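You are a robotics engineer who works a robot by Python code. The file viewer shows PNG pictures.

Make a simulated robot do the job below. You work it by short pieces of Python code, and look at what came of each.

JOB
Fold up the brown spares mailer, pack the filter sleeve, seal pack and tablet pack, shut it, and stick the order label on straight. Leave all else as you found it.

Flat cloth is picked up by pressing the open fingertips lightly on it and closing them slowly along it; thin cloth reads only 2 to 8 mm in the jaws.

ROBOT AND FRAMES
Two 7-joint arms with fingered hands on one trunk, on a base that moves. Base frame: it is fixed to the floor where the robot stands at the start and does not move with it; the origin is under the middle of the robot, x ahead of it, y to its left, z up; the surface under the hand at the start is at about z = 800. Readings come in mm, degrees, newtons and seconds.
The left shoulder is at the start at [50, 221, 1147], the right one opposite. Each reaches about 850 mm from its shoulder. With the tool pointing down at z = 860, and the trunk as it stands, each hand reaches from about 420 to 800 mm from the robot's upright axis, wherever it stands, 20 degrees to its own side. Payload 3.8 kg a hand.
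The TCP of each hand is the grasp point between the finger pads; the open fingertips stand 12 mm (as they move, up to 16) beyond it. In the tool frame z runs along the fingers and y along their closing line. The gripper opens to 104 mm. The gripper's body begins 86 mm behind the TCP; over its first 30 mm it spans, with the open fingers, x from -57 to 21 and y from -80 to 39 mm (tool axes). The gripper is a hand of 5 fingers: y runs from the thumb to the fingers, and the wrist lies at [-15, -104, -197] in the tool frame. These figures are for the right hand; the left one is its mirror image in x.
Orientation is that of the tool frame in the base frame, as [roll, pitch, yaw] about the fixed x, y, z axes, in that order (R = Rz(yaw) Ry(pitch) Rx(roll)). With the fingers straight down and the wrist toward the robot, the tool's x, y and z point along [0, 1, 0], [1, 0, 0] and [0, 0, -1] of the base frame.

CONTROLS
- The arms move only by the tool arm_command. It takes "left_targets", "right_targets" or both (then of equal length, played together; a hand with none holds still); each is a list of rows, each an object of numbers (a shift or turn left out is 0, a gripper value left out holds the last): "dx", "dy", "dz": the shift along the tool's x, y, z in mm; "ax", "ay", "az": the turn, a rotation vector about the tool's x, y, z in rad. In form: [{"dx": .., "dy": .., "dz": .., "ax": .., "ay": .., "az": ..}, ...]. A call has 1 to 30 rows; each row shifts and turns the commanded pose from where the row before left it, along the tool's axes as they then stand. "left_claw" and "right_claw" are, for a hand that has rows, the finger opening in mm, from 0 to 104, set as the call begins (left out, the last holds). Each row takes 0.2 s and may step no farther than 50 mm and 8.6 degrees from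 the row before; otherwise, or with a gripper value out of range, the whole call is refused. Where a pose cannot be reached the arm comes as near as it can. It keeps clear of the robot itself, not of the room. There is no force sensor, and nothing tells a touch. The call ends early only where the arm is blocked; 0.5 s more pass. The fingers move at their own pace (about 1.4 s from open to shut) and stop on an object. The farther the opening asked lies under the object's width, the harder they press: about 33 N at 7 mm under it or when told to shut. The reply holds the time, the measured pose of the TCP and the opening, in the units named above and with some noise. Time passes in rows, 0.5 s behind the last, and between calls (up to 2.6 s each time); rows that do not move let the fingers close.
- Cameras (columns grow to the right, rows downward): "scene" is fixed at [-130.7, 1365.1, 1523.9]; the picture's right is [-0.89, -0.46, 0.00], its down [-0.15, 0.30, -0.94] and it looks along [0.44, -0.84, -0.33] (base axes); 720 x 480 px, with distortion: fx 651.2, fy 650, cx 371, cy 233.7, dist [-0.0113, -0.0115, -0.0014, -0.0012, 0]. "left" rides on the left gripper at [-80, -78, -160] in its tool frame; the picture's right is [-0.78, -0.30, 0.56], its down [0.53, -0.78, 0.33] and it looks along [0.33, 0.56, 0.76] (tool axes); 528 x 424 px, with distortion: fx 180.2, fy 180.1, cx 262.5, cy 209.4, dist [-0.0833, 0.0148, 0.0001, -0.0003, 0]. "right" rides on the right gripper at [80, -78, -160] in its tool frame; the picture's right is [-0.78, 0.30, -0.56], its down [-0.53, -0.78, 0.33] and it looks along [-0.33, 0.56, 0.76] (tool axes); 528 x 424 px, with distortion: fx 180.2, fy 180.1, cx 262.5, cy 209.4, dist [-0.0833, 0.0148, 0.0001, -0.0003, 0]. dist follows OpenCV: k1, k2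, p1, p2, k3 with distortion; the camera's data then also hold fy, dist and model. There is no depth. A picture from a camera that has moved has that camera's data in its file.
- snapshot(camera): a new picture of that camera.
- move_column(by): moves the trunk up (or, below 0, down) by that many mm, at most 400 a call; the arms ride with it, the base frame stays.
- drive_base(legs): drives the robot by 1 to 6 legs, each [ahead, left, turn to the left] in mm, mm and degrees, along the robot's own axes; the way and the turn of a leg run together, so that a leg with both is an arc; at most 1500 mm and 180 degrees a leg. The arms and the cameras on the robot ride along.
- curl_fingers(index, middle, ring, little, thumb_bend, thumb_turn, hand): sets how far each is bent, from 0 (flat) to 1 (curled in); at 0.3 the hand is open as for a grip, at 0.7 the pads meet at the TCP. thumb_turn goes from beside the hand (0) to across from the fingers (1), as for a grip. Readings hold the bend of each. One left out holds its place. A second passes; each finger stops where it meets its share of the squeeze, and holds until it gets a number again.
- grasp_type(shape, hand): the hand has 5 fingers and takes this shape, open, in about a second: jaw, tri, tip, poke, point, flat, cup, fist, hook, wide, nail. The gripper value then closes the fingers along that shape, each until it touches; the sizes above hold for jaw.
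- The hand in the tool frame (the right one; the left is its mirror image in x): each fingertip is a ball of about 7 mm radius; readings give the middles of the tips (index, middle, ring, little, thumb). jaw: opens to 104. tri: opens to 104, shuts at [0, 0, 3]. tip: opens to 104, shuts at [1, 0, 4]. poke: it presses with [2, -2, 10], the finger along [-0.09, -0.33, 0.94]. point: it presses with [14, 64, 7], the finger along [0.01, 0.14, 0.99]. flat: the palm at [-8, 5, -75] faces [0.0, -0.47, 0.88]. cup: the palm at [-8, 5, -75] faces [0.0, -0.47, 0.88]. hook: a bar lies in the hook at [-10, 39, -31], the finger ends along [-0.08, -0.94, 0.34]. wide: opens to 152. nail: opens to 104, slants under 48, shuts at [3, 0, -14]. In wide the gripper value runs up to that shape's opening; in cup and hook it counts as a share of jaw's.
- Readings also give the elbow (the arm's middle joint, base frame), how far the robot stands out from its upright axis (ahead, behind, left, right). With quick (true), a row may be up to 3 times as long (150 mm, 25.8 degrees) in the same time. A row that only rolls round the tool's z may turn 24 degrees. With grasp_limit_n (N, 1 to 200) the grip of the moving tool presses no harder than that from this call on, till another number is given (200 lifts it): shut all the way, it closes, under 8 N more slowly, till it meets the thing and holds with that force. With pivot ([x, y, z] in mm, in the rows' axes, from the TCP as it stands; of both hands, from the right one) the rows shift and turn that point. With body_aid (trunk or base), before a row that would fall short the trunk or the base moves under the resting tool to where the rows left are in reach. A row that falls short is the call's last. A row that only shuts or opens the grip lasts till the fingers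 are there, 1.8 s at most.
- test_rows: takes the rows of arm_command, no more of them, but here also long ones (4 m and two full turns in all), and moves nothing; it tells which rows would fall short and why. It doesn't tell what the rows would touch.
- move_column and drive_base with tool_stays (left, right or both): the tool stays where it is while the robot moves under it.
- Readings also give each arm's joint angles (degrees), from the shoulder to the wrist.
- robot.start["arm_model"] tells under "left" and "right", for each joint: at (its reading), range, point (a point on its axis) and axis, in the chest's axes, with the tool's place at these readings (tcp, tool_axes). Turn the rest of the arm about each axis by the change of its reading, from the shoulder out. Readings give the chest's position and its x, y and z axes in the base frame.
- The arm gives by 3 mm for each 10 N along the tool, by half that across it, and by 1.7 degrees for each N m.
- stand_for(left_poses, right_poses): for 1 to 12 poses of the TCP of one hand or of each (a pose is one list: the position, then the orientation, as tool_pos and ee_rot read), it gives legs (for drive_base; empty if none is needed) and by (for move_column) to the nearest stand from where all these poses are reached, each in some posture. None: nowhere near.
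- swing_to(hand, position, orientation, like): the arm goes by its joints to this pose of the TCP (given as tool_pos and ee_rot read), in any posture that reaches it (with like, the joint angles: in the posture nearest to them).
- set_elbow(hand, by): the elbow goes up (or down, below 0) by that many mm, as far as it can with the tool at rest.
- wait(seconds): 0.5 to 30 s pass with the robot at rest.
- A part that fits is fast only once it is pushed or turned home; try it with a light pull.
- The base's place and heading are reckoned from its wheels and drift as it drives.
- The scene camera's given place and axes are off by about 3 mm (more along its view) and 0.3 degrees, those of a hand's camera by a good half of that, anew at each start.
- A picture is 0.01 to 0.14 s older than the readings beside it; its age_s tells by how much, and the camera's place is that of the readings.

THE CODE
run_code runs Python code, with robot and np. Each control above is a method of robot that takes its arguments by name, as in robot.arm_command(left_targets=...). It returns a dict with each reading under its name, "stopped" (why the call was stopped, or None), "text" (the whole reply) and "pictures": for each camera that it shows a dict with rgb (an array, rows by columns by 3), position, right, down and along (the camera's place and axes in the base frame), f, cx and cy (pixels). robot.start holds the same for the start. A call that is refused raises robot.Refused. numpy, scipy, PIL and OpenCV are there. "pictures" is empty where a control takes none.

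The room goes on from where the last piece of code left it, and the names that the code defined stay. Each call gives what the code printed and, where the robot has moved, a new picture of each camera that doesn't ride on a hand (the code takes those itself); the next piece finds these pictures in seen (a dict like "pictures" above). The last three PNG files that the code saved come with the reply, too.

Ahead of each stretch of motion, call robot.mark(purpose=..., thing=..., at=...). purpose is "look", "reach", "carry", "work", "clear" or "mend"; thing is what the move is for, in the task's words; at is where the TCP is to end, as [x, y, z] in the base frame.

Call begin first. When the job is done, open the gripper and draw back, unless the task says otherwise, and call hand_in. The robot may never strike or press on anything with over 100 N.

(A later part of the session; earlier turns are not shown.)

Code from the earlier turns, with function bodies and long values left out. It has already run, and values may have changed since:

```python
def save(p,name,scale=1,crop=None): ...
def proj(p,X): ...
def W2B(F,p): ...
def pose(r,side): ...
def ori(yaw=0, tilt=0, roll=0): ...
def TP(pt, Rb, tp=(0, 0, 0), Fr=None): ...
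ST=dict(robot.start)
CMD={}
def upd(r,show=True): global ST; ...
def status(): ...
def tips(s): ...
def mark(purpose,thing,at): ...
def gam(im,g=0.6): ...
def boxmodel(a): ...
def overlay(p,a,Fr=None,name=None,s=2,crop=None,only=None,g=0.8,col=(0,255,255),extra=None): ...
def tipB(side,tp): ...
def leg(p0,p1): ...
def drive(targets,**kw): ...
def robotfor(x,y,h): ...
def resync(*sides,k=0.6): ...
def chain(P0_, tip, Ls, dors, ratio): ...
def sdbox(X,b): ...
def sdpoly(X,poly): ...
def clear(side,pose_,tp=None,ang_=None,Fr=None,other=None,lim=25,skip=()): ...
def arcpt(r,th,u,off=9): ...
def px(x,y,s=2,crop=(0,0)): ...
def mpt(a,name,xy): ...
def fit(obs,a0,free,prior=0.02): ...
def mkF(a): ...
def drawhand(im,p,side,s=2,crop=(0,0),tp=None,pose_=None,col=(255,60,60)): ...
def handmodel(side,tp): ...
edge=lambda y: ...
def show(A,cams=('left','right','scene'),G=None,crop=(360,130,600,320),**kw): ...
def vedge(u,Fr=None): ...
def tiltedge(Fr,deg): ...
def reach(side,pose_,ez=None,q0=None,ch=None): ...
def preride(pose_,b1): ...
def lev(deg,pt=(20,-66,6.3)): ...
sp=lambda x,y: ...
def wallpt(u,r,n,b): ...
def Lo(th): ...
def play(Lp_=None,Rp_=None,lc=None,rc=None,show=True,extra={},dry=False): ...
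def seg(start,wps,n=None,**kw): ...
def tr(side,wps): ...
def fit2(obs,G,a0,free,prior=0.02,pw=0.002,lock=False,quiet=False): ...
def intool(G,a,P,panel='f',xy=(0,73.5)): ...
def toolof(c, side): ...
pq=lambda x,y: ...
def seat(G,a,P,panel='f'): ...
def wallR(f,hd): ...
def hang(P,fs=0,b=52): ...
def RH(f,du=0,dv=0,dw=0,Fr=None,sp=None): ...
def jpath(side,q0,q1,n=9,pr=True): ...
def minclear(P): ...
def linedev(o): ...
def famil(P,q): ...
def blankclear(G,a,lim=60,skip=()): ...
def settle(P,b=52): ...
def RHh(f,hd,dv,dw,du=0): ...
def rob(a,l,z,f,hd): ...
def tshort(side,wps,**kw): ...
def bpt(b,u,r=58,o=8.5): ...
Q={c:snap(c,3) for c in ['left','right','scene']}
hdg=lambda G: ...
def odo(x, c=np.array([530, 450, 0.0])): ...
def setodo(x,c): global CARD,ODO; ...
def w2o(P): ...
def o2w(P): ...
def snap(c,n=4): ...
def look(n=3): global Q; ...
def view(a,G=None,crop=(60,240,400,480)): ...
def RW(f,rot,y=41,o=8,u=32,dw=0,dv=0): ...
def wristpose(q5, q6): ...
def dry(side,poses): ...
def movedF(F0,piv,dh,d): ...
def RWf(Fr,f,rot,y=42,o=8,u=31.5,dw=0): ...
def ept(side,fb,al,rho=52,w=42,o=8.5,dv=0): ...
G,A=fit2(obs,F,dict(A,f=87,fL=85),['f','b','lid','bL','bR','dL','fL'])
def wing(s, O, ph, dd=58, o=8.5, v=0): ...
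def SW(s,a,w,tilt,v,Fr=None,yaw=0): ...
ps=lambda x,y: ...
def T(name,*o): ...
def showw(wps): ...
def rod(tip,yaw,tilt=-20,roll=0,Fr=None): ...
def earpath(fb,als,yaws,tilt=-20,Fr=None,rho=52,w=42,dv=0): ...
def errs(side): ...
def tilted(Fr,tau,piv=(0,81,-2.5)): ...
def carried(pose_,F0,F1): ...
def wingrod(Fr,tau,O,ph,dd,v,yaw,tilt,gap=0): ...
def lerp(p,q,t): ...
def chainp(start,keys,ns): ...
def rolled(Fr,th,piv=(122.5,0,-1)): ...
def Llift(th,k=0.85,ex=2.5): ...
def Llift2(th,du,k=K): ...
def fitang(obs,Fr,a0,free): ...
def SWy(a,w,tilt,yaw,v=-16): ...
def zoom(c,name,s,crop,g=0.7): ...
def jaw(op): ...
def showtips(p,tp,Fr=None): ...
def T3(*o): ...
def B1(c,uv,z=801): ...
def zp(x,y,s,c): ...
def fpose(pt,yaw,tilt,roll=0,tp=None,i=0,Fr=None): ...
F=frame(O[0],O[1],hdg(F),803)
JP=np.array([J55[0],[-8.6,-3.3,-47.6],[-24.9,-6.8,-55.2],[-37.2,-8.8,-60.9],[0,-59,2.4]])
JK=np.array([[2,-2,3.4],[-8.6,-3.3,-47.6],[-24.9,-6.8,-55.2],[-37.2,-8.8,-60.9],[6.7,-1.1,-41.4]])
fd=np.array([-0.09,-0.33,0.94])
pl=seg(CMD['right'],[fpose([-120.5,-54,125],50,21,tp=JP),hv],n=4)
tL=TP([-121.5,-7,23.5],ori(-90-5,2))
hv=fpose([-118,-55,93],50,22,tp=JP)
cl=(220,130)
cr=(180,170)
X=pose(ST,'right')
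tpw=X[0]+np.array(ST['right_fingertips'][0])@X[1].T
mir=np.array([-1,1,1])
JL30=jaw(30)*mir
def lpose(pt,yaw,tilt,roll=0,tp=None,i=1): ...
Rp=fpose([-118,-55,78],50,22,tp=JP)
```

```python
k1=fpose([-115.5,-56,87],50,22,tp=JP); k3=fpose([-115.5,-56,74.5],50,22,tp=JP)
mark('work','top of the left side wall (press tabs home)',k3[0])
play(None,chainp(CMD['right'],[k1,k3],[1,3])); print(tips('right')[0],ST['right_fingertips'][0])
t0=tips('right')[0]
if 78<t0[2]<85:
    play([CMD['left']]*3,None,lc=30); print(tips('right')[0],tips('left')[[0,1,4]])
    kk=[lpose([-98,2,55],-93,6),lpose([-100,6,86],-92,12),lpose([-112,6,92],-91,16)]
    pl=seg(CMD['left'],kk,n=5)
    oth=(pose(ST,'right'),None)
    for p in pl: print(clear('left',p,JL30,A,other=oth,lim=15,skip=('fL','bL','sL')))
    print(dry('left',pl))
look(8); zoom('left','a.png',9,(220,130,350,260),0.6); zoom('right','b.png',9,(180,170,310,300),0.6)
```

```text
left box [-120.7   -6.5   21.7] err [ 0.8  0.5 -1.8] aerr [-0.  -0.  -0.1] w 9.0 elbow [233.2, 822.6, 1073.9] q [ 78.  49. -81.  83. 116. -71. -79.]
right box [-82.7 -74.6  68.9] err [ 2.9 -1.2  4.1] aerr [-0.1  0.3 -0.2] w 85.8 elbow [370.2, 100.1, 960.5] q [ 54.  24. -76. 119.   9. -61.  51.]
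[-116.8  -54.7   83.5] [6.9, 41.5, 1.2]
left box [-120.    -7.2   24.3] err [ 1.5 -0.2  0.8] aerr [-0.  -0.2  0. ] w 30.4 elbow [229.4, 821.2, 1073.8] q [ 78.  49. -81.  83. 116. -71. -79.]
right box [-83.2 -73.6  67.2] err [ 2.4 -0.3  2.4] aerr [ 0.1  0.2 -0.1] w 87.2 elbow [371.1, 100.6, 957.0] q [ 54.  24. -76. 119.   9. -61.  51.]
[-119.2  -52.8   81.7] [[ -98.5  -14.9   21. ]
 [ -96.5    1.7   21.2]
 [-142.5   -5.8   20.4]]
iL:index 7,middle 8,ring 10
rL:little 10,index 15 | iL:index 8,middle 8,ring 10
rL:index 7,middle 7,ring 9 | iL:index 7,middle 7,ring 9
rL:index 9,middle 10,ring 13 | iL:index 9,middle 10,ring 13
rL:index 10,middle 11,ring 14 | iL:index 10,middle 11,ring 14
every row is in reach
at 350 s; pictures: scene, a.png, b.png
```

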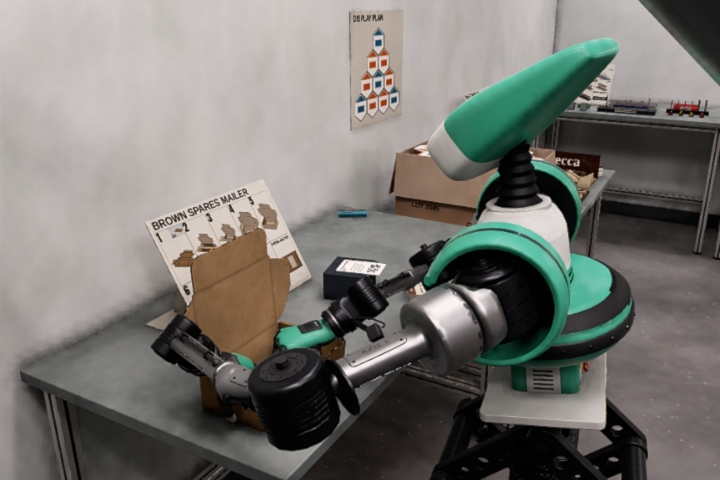

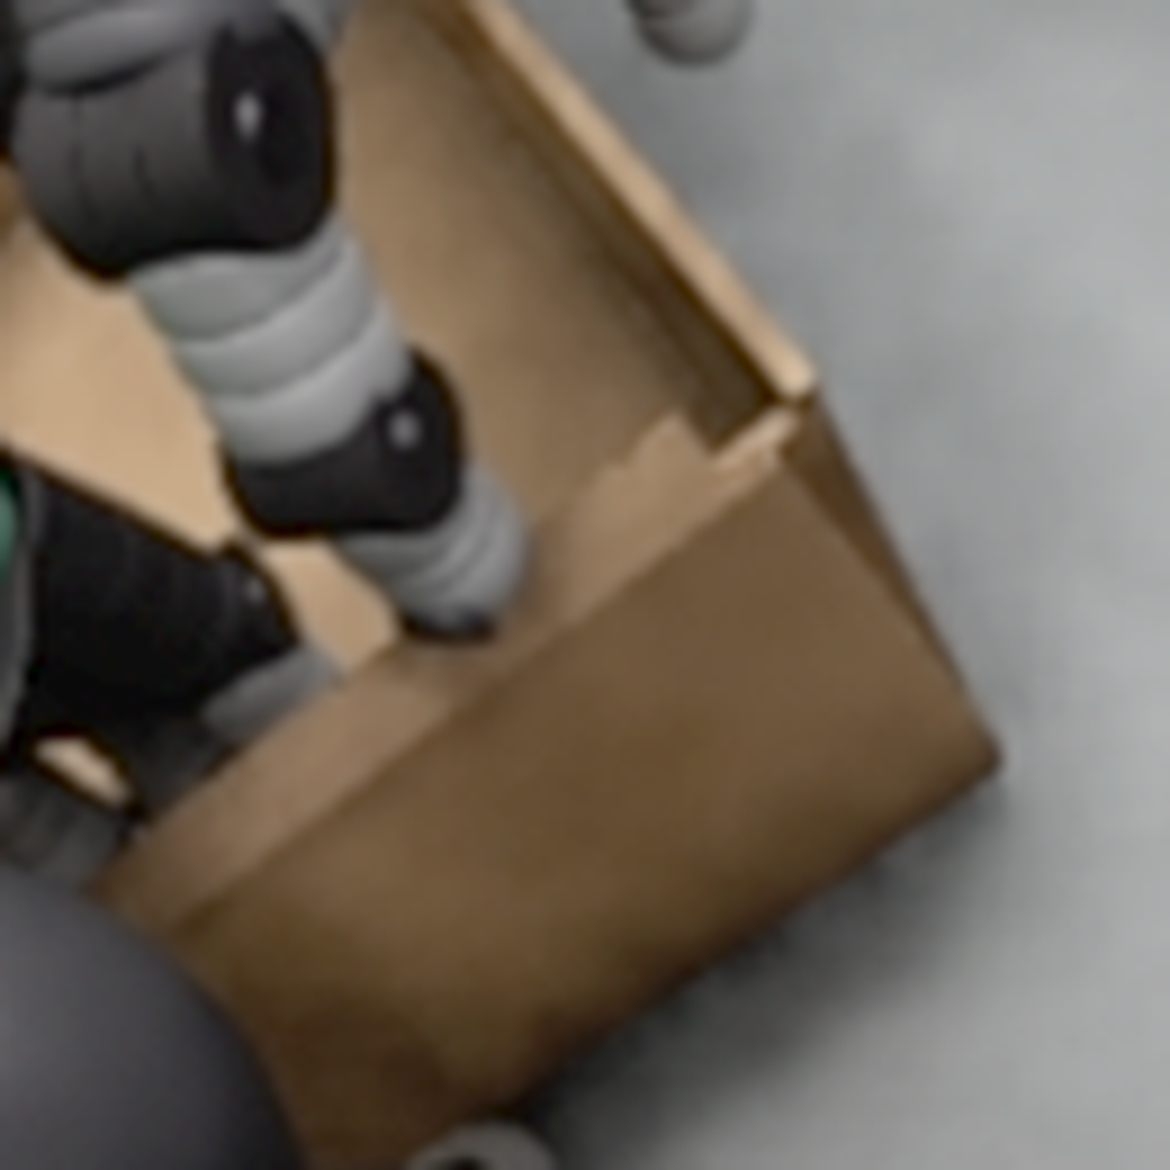

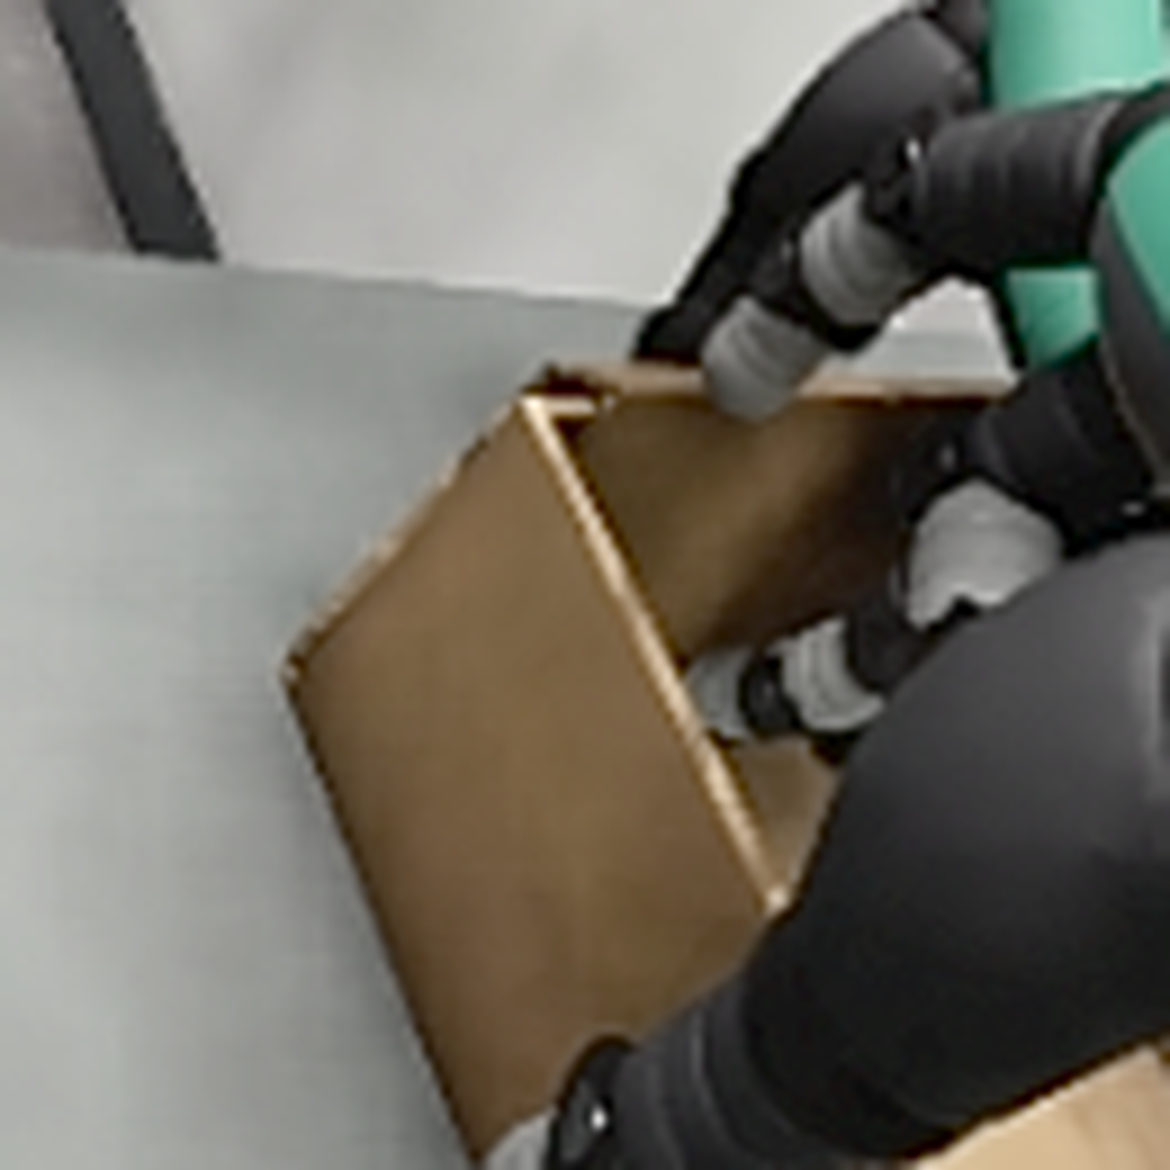

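```python
JP2=np.array(ST['right_fingertips']); print(JP2[0])
print(W2B(F,CMD['right'][0]+CMD['right'][1]@JP2[0]))
kR=fpose([-120.5,-53,76.5],50,13,tp=JP2)
plR=chainp(CMD['right'],[kR],[3])
for p,q in zip(pl,plR+[kR]*2): print(clear('left',p,JL30,A,other=(q,JP2),lim=20,skip=('fL','bL','sL','iL','rL')))
print(clear('right',kR,JP2,A,lim=15,skip=('fL','bL','sL','iL','rL')))
```

```text
[ 7.3 43.4  2.1]
[-121.7  -52.6   79.1]
dL:palm 18 | otherhand:palm 18
dL:palm 18
dL:palm 17
dL:palm 17
dL:palm 18
at 350 s; pictures: none, as the robot has not moved
```

```python
mark('reach','top of the left side wall',pl[-1][0])
play(pl,plR); print(tips('right')[0],ST['right_fingertips'][0]); print(tips('left'))
look(8); zoom('left','a.png',7,(180,150,350,320),0.6); zoom('right','b.png',7,(190,160,360,330),0.5)
```

```text
left box [-133.3   -5.7   89.4] err [ 1.5 -1.3  0.2] aerr [ 0.3 -0.  -0.2] w 30.2 elbow [208.0, 838.2, 1080.5] q [ 76.  54. -73.  82. 130. -75. -83.]
right box [-82.1 -75.5  73.9] err [ 1.  -0.6  5.1] aerr [0.3 0.9 0.2] w 90.4 elbow [384.1, 115.9, 974.7] q [ 60.  21. -75. 117.  22. -68.  48.]
[-121.1  -53.2   83. ] [7.9, 45.2, 1.9]
[[-111.3  -11.9   91.5]
 [-110.4    4.8   91.8]
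 [-111.1   21.5   94.8]
 [-112.1   36.4  109.4]
 [-154.3   -5.8   80.3]]
at 352 s; pictures: scene, a.png, b.png
```

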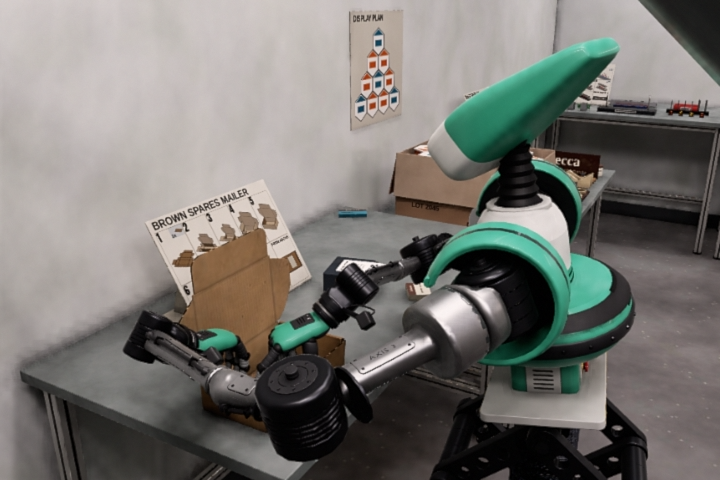

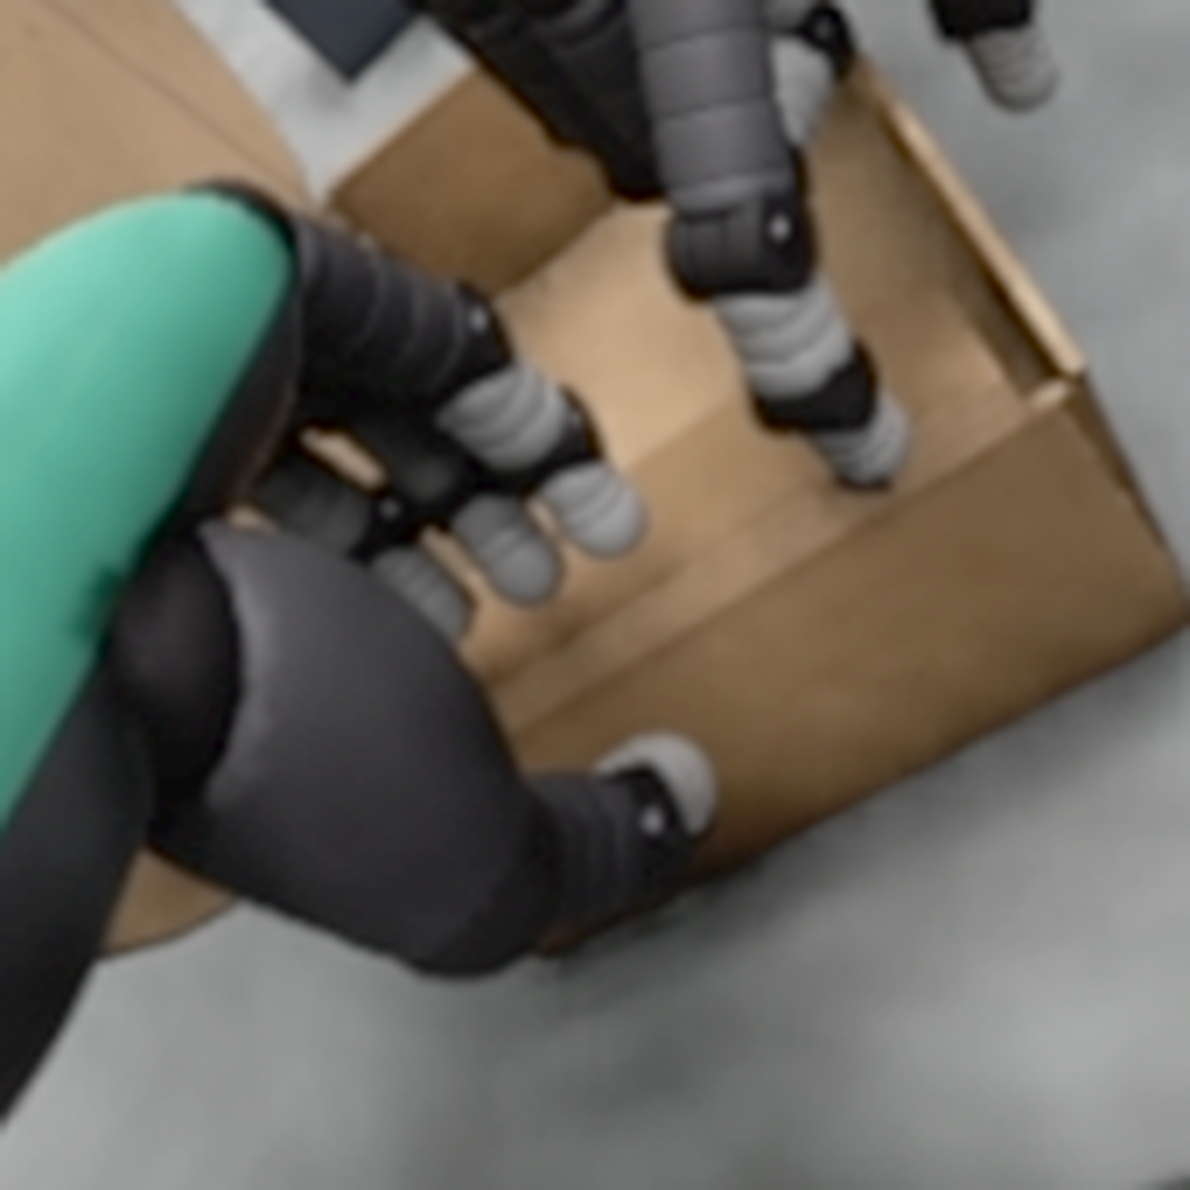

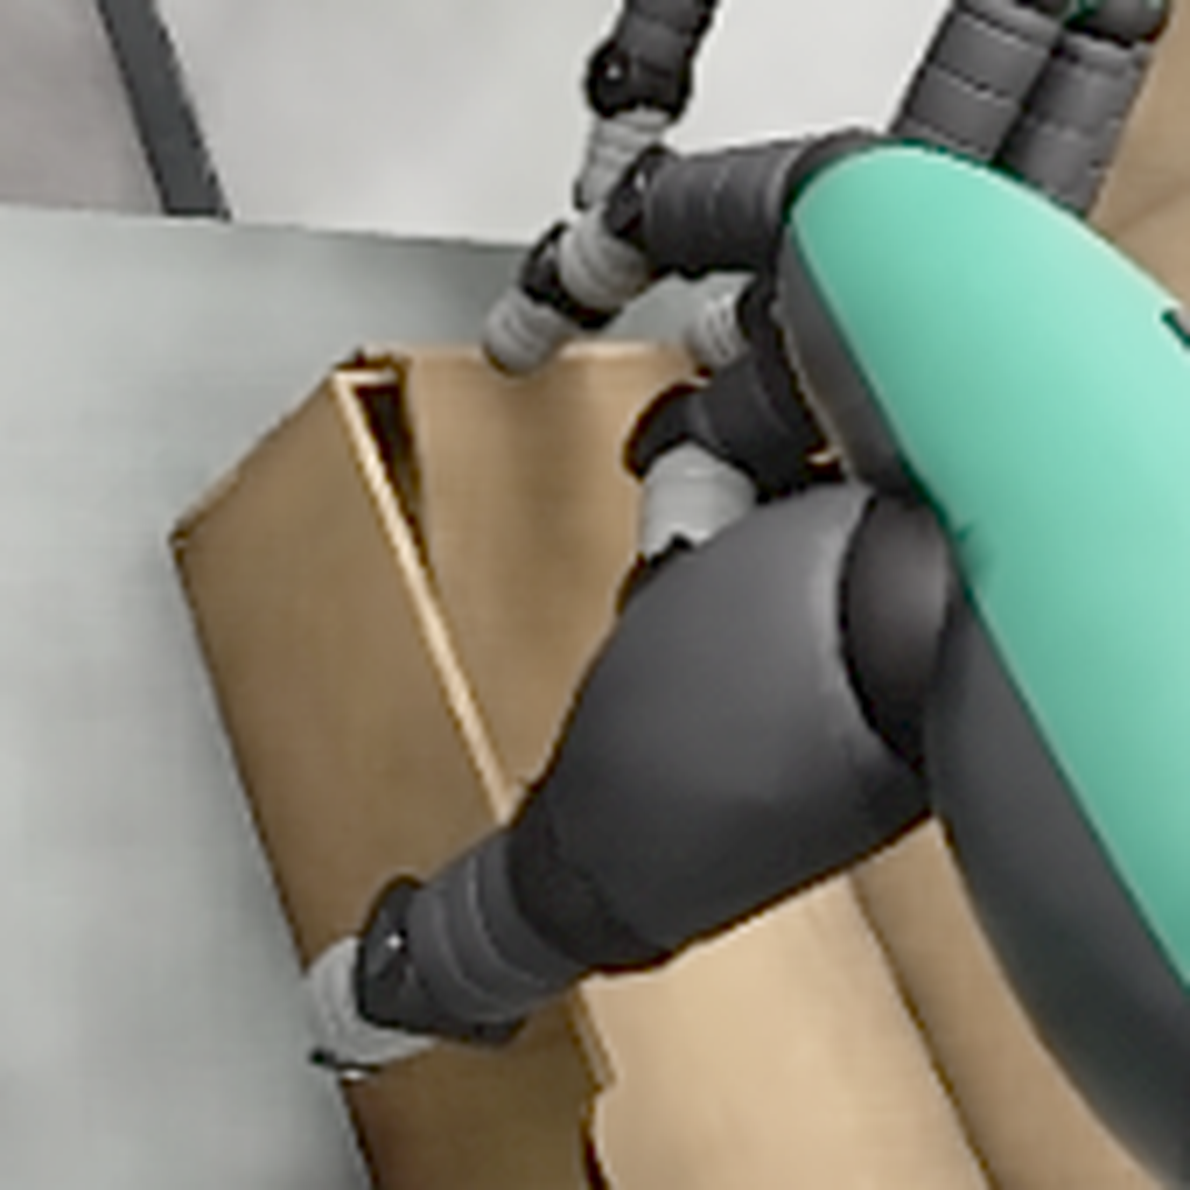

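```python
A3=dict(A); A3['rL']=122
overlay(Q['left'],A3,F,'a.png',4,(150,120,400,330))
JL45=jaw(45)*mir; JL12=jaw(10)*mir
def LP(u,v,w,yaw,tilt,roll): return TP([u,v,w],ori(yaw,tilt,roll))
Rn=(pose(ST,'right'),None)
for nm,p,J,a,o in [('a',LP(-109,16,68,-90,10,14),JL45,A3,Rn),('c',LP(-111,32,42,-90,4,42),JL45,A,None),('d',LP(-119,32,39,-90,4,42),JL12,A,None),('e',LP(-119,32,29,-90,4,42),JL12,A,None)]:
    print(nm,clear('left',p,J,a,other=o,lim=20,skip=('fL','bL')),np.round(W2B(F,p[0]+J@p[1].T)).tolist(),reach('left',p))
```

```text
a sL:thumb 9 | rL:thumb 14 | iL:index 4,middle 7,ring 13 [[-79.0, 10.0, 68.0], [-79.0, 26.0, 72.0], [-79.0, 42.0, 80.0], [-81.0, 53.0, 96.0], [-139.0, 18.0, 60.0]] q [ 76  56 -77  92 121 -58 -84] e 0/0 el [ 201.  843. 1080.]
c sL:thumb 12,palm 16 | rL:palm 14,thumb 16,index 18 | iL:palm 14,index 18,thumb 19 [[-81.0, 28.0, 37.0], [-81.0, 41.0, 48.0], [-81.0, 51.0, 62.0], [-81.0, 54.0, 82.0], [-142.0, 35.0, 38.0]] q [ 72  65 -84 107 109 -26 -96] e 0/0 el [ 156.  861. 1080.]
d b:little 20 | lid:little 20 | sL:thumb 3,middle 8,ring 8 | rL:little 3,palm 8,index 9 | iL:middle 1,ring 1,index 2 [[-105.0, 29.0, 33.0], [-105.0, 42.0, 44.0], [-105.0, 51.0, 58.0], [-104.0, 54.0, 77.0], [-133.0, 34.0, 36.0]] q [ 71  65 -83 106 111 -27 -99] e 0/0 el [ 153.  862. 1080.]
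e table:index 18 | base:index 15 | b:little 19 | sL:palm 1,thumb 3,middle 8 | rL:palm -1,index 4,little 4 | iL:palm -1,middle 1,ring 1 [[-105.0, 29.0, 23.0], [-105.0, 42.0, 34.0], [-105.0, 51.0, 48.0], [-104.0, 54.0, 67.0], [-133.0, 34.0, 26.0]] q [  72   65  -86  105  113  -25 -102] e 0/0 el [ 156.  861. 1080.]
at 352 s; pictures: a.png
```

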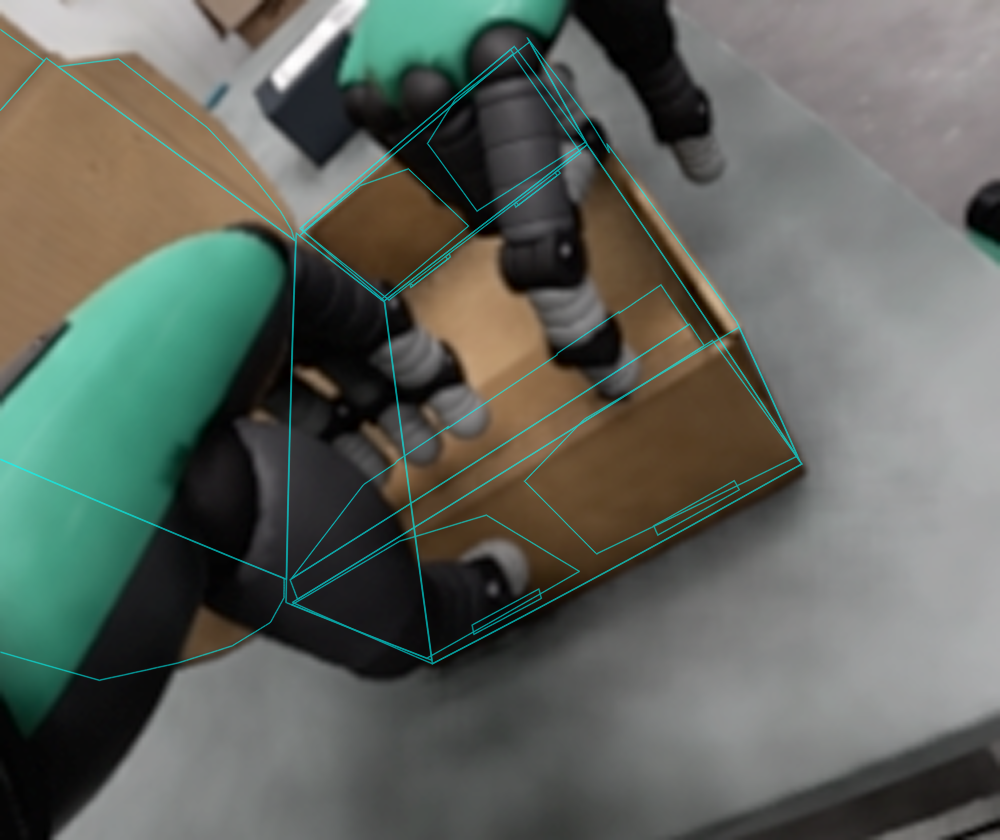

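```python
pa=LP(-110,16,69,-90,10,14); pc=LP(-112,30,36,-90,4,41)
plL=chainp(CMD['left'],[pa,pa,pc],[4,2,5])
kk=[fpose([-118,-56,100],50,15,tp=JP2),fpose([-60,-58,130],55,15,tp=JP2),fpose([90,-35,140],72,8,tp=JP2)]
plR=[CMD['right']]*4+seg(CMD['right'],kk,n=7)
for p,q in zip(plL,plR): print(clear('left',p,JL45,A,other=(q,JP2),lim=14,skip=('fL','bL')),'||',clear('right',q,JP2,A,lim=10))
tl=dry('left',plL); tr=dry('right',plR); print(tl,tr)
```

```text
rL:index 13 | iL:index 13 || fL:index -3 | sL:index -5 | rL:index -5 | iL:index -1
 || fL:index -3 | sL:index -5 | rL:index -5 | iL:index -1
 || fL:index -3 | sL:index -5 | rL:index -5 | iL:index -1
sL:thumb 10 | rL:thumb 14 || fL:index -3 | sL:index -5 | rL:index -5 | iL:index -1
sL:thumb 10 | rL:thumb 14 || 
sL:thumb 10 | rL:thumb 14 || 
sL:thumb 11 || 
sL:thumb 11 || 
sL:thumb 12 || 
sL:thumb 12 || 
sL:palm 11,thumb 13 | rL:palm 9 | iL:palm 9 || 
every row is in reach every row is in reach
at 352 s; pictures: scene
```

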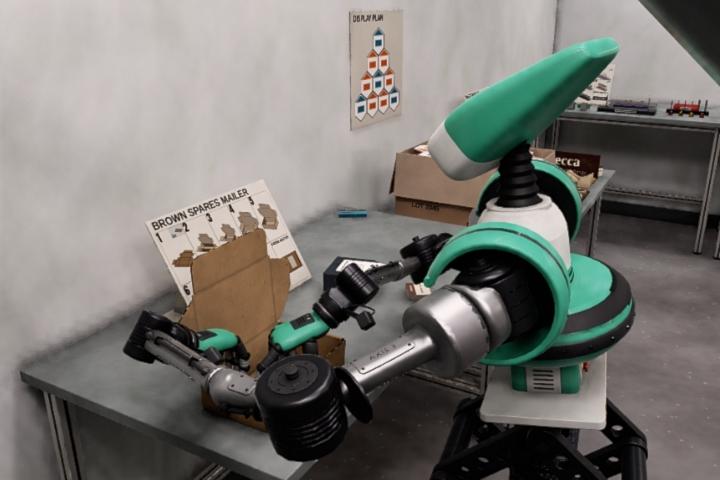

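```python
pa=LP(-110,26,71,-90,10,22); pc=LP(-112,28,36,-90,4,41)
plL=chainp(CMD['left'],[pa,pa,pc],[4,2,5])
bad=False
for p,q in zip(plL,plR):
    s=clear('left',p,JL45,A,other=(q,JP2),lim=10,skip=('fL','bL','sL','rL','iL')); print(s); bad|=bool(s)
tl=dry('left',plL); print(tl)
if not bad and 'every row' in tl:
    mark('mend','left inner wall of the mailer',pc[0])
    play(plL,plR,lc=45); print(tips('left'))
    look(8); zoom('left','a.png',5,(160,130,400,370),0.6); zoom('right','b.png',6,(170,60,370,260),0.5); zoom('scene','c.png',6,(150,300,350,450),0.6)
```

```text
every row is in reach
left box [-113.2   28.9   36.5] err [-1.2  0.9  0.5] aerr [-0.1  0.  -0.2] w 44.4 elbow [152.0, 856.9, 1069.0] q [ 65.  65. -77. 106. 107. -29. -96.]
right box [136.4 -41.6 138.4] err [ 3.  -0.2  2.4] aerr [-0.3  0.1  0. ] w 86.6 elbow [324.8, -74.0, 1079.4] q [ 64.  65. -58. 128.  85. -54.  -6.]
[[ -83.7   25.9   31.5]
 [ -83.8   38.5   42.3]
 [ -83.4   47.1   55.5]
 [ -82.3   51.5   74.9]
 [-143.    32.    33.2]]
at 355 s; pictures: scene, a.png, b.png, c.png
```

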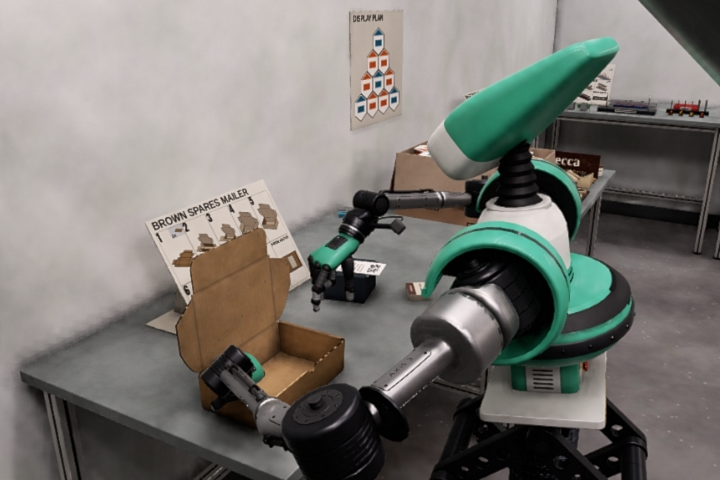

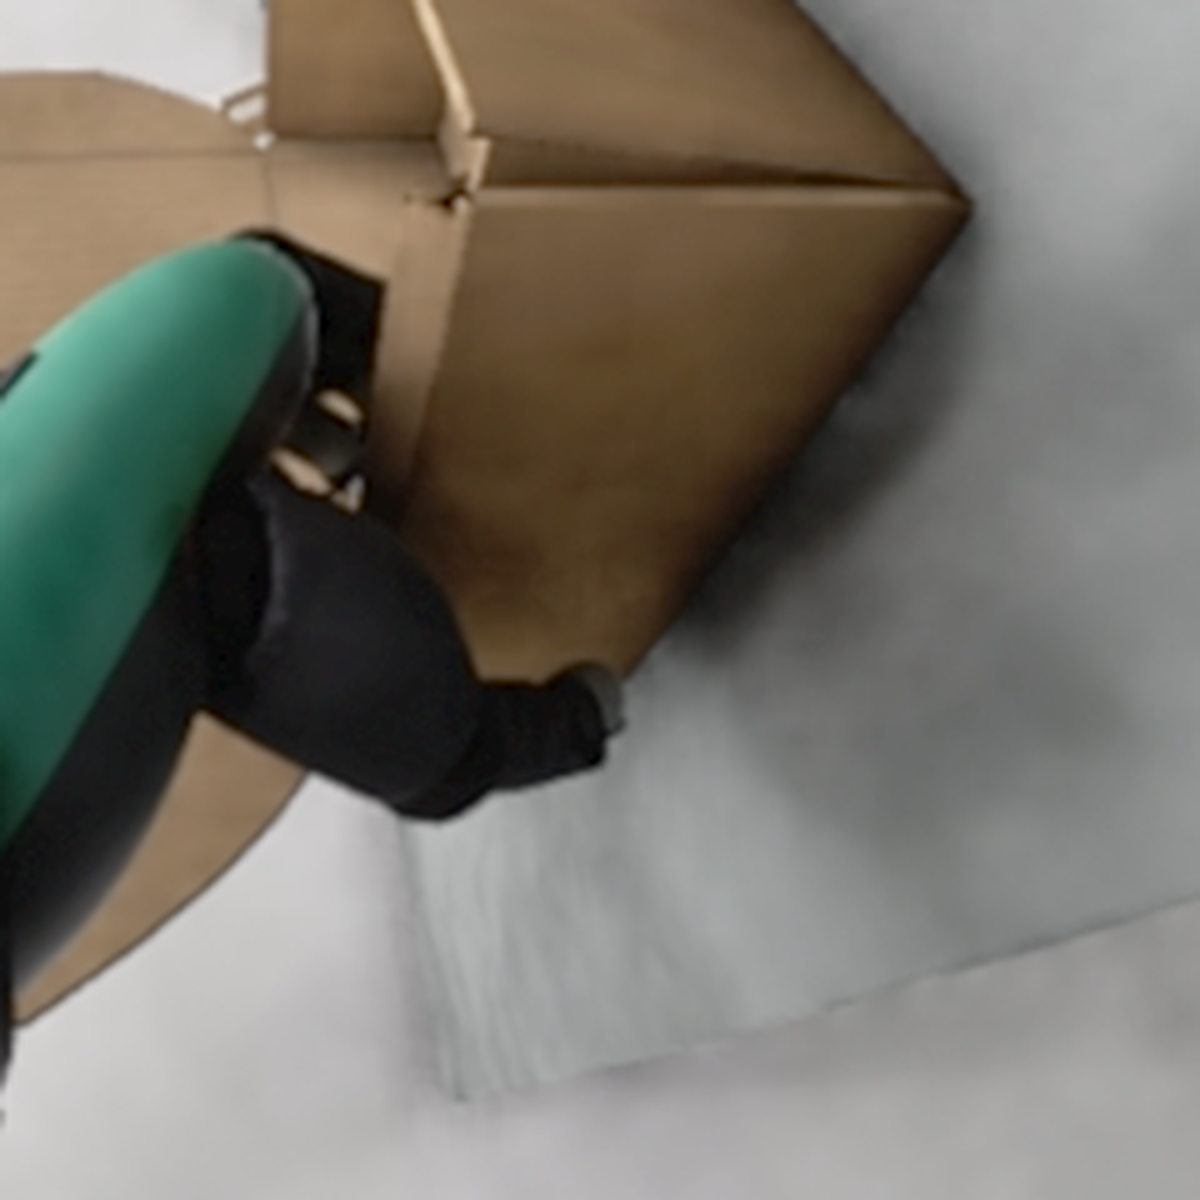

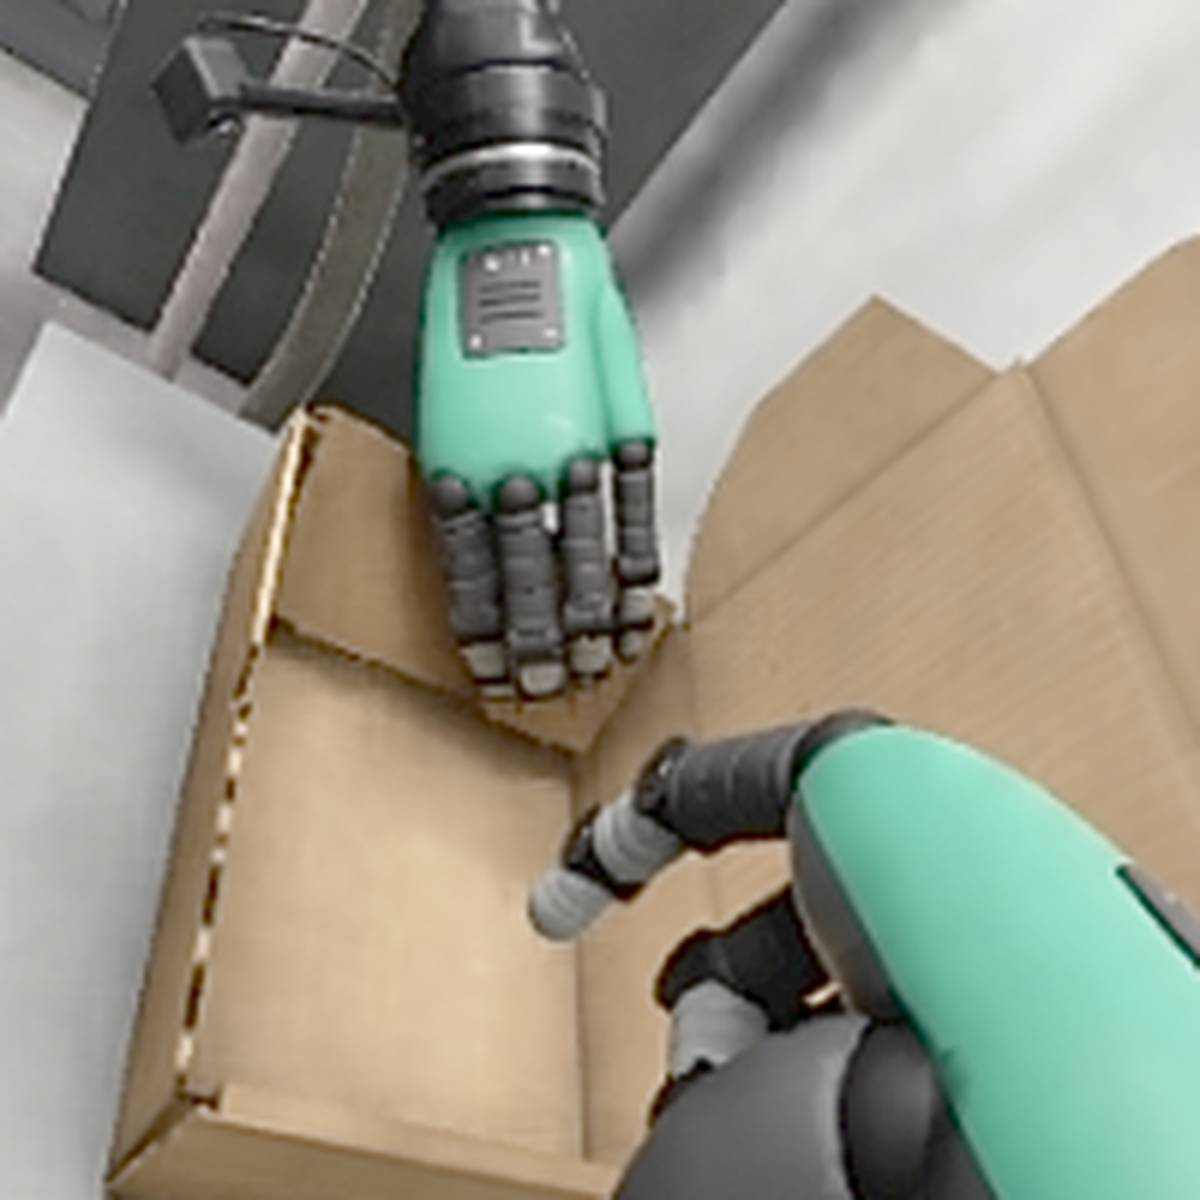

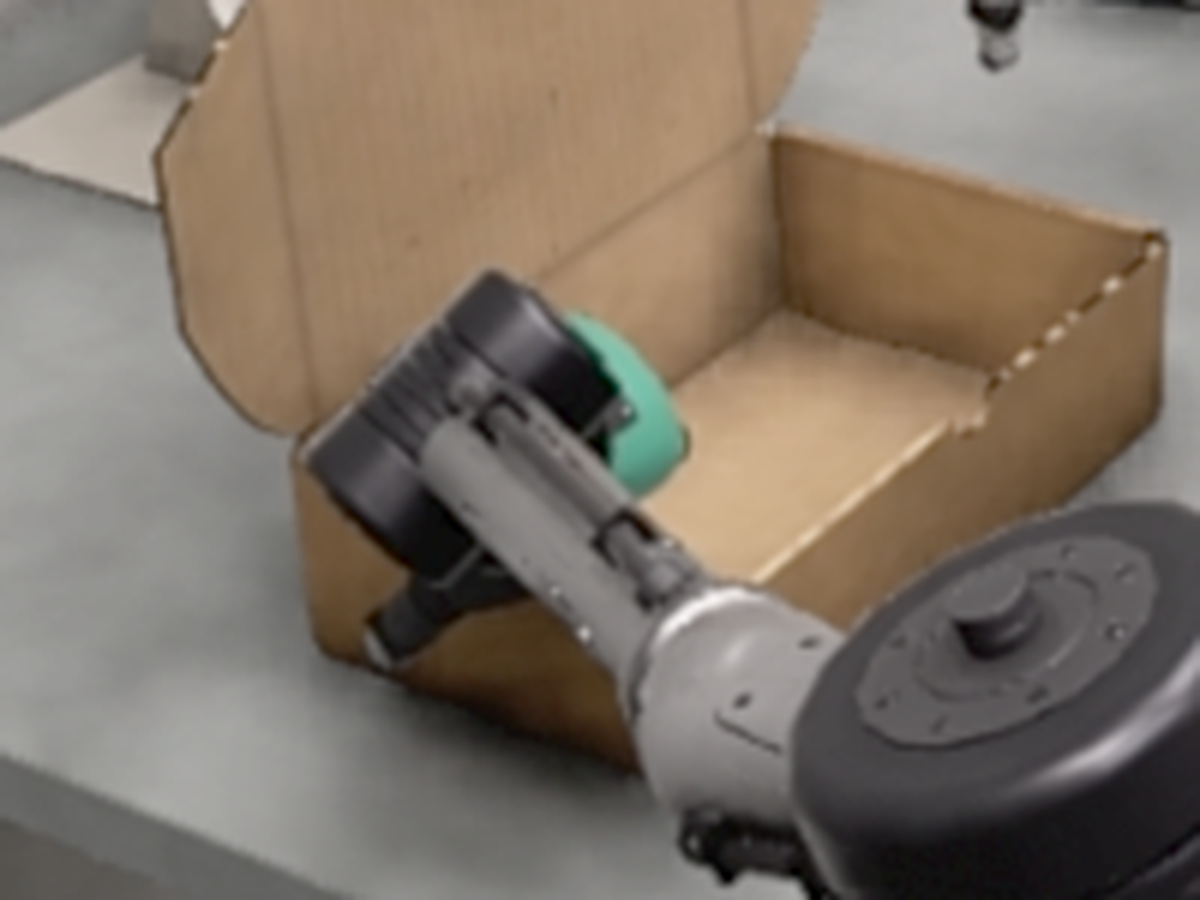

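```python
Q0=dict(Q)
pd=LP(-119,28,34,-90,4,41)
mark('mend','left inner wall of the mailer',pd[0])
play(chainp(CMD['left'],[pd,pd],[4,5]),None,lc=0,extra=dict(grasp_limit_n=16)); print(tips('left'),ST['left_bend'])
look(8)
save(np.hstack([gam(q['left']['rgb'],0.5)[140:250,205:285] for q in (Q0,Q)]),'a.png',10)
zoom('right','b.png',9,(200,110,310,210),0.5)
```

```text
left box [-120.1   27.9   33.6] err [-1.1 -0.1 -0.4] aerr [-0.2 -0.1 -0.2] w 18.1 elbow [148.1, 859.1, 1066.6] q [ 64.  65. -76. 106. 109. -30. -98.]
right box [136.2 -41.6 138.3] err [ 2.8 -0.2  2.3] aerr [-0.3  0.1 -0.1] w 86.6 elbow [323.7, -71.5, 1077.3] q [ 65.  65. -58. 128.  85. -54.  -6.]
[[-105.3   24.1   28. ]
 [-107.5   37.1   38.4]
 [-106.2   47.3   51.7]
 [-106.3   52.3   72. ]
 [-129.8   29.2   33.2]] [0.65, 0.66, 0.65, 0.66, 0.64, 1.0]
at 358 s; pictures: scene, a.png, b.png
```

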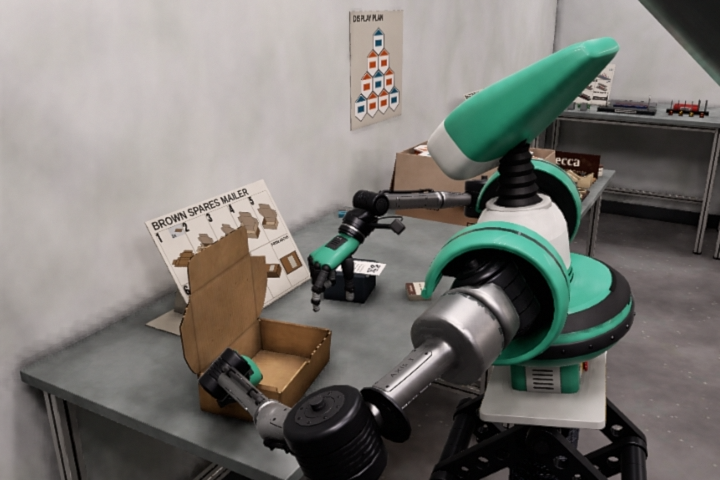

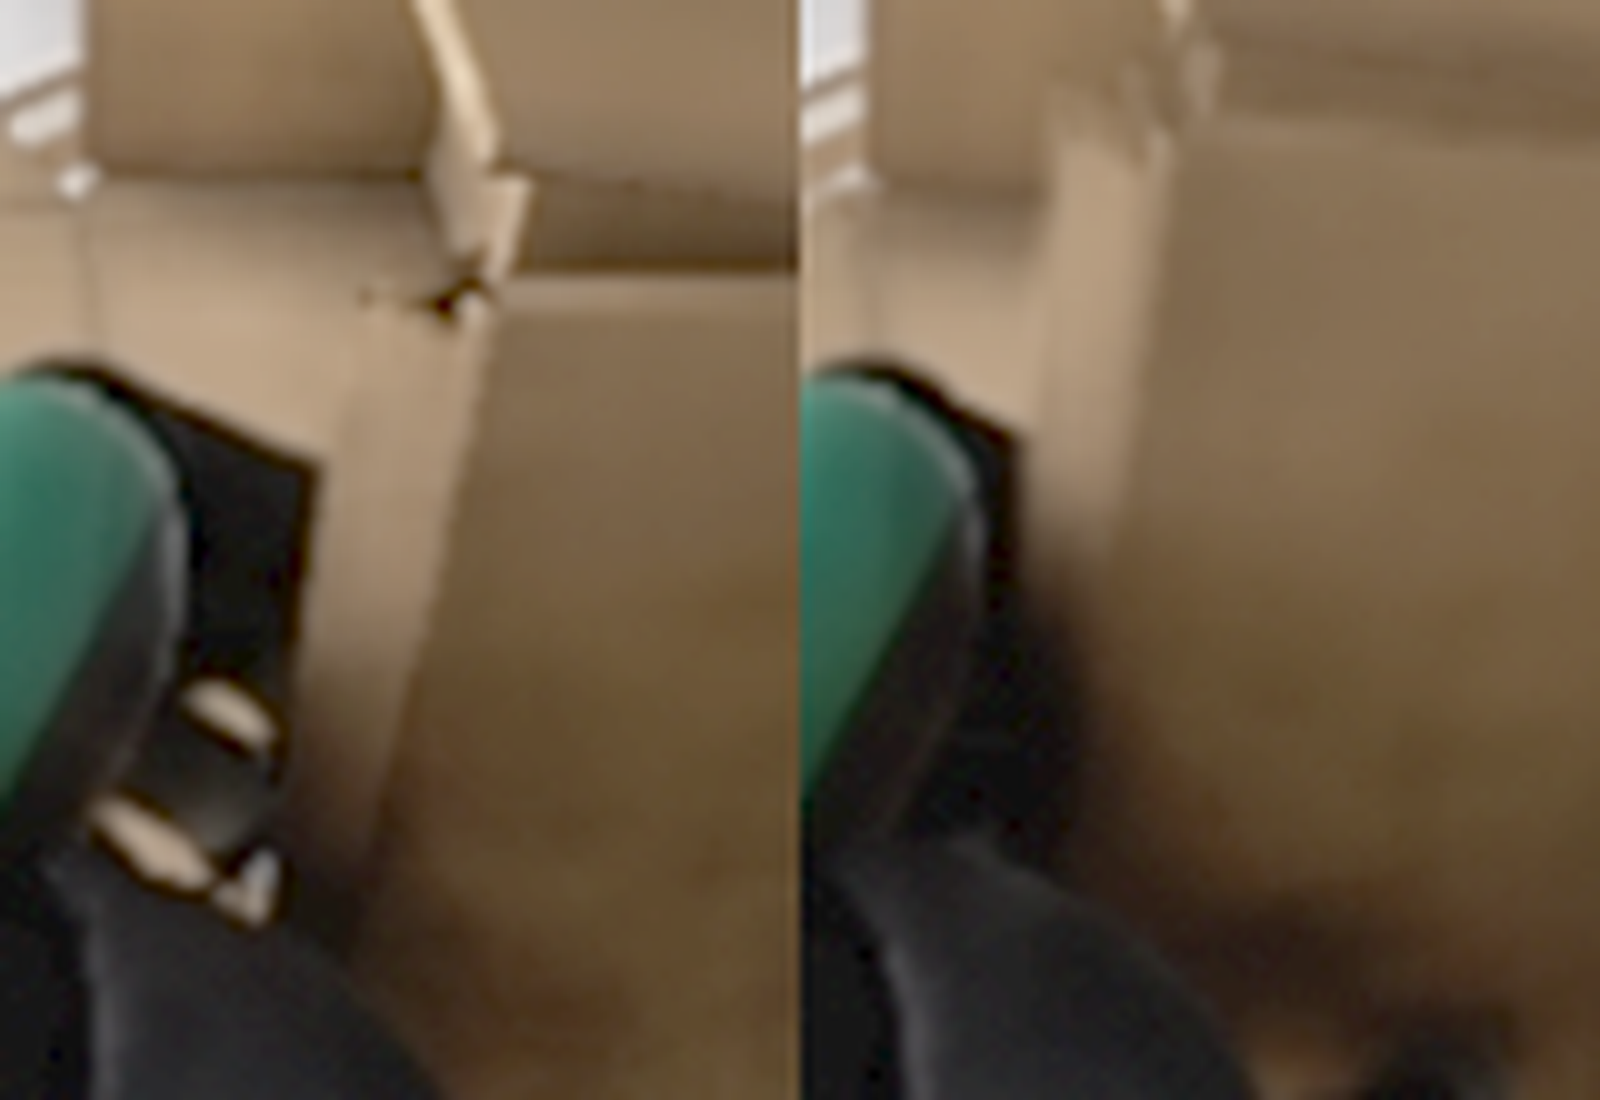

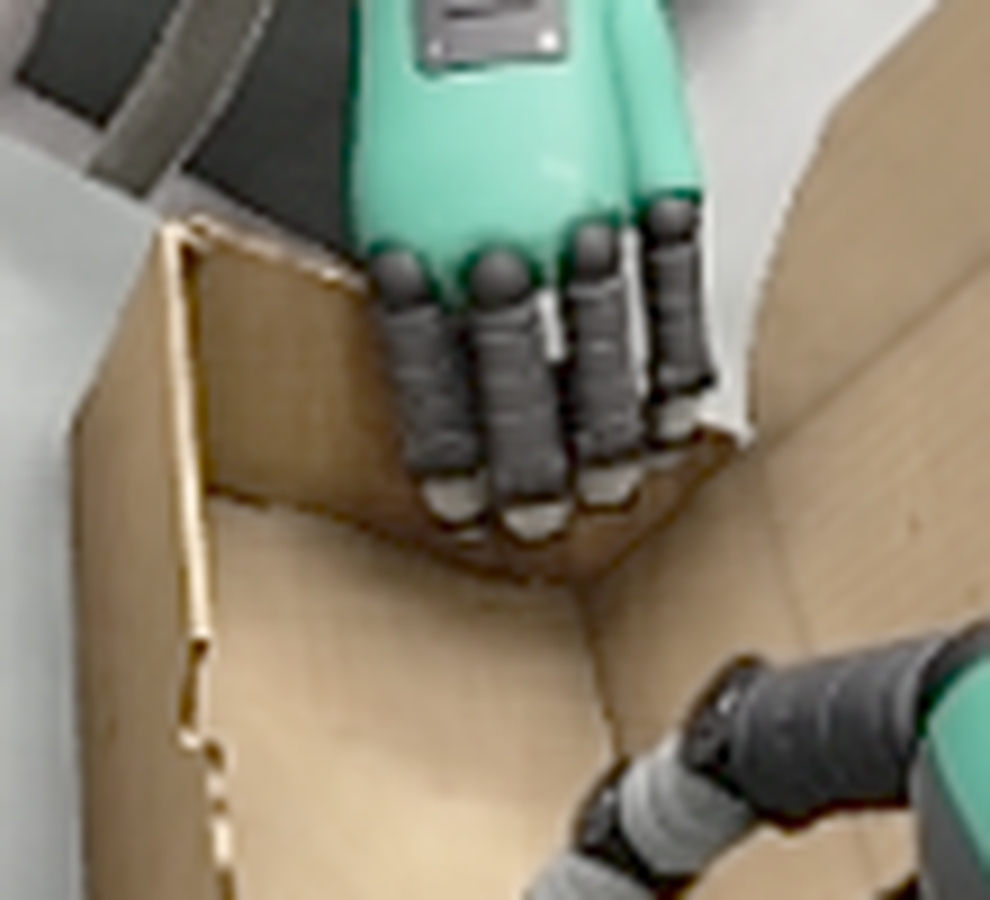

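```python
r=robot.wait(seconds=0.5); upd(r,False); status(); print(tips('left'),ST['left_bend'])
look(8); view(A)
```

```text
left box [-120.1   28.    33.4] err [-1.1  0.  -0.6] aerr [-0.1  0.1 -0.2] w 11.1 elbow [148.1, 859.1, 1066.6] q [ 64.  65. -76. 106. 109. -30. -98.]
right box [136.2 -41.5 138.3] err [ 2.8 -0.1  2.3] aerr [-0.3  0.1 -0.1] w 86.6 elbow [323.7, -71.5, 1077.3] q [ 65.  65. -58. 128.  85. -54.  -6.]
[[-107.    24.7   28.3]
 [-109.4   39.    38.4]
 [-109.6   48.3   52.7]
 [-110.5   51.4   69.9]
 [-128.3   28.3   32.7]] [0.67, 0.68, 0.69, 0.69, 0.66, 1.0]
at 358 s; pictures: scene, a.png, b.png, c.png
```

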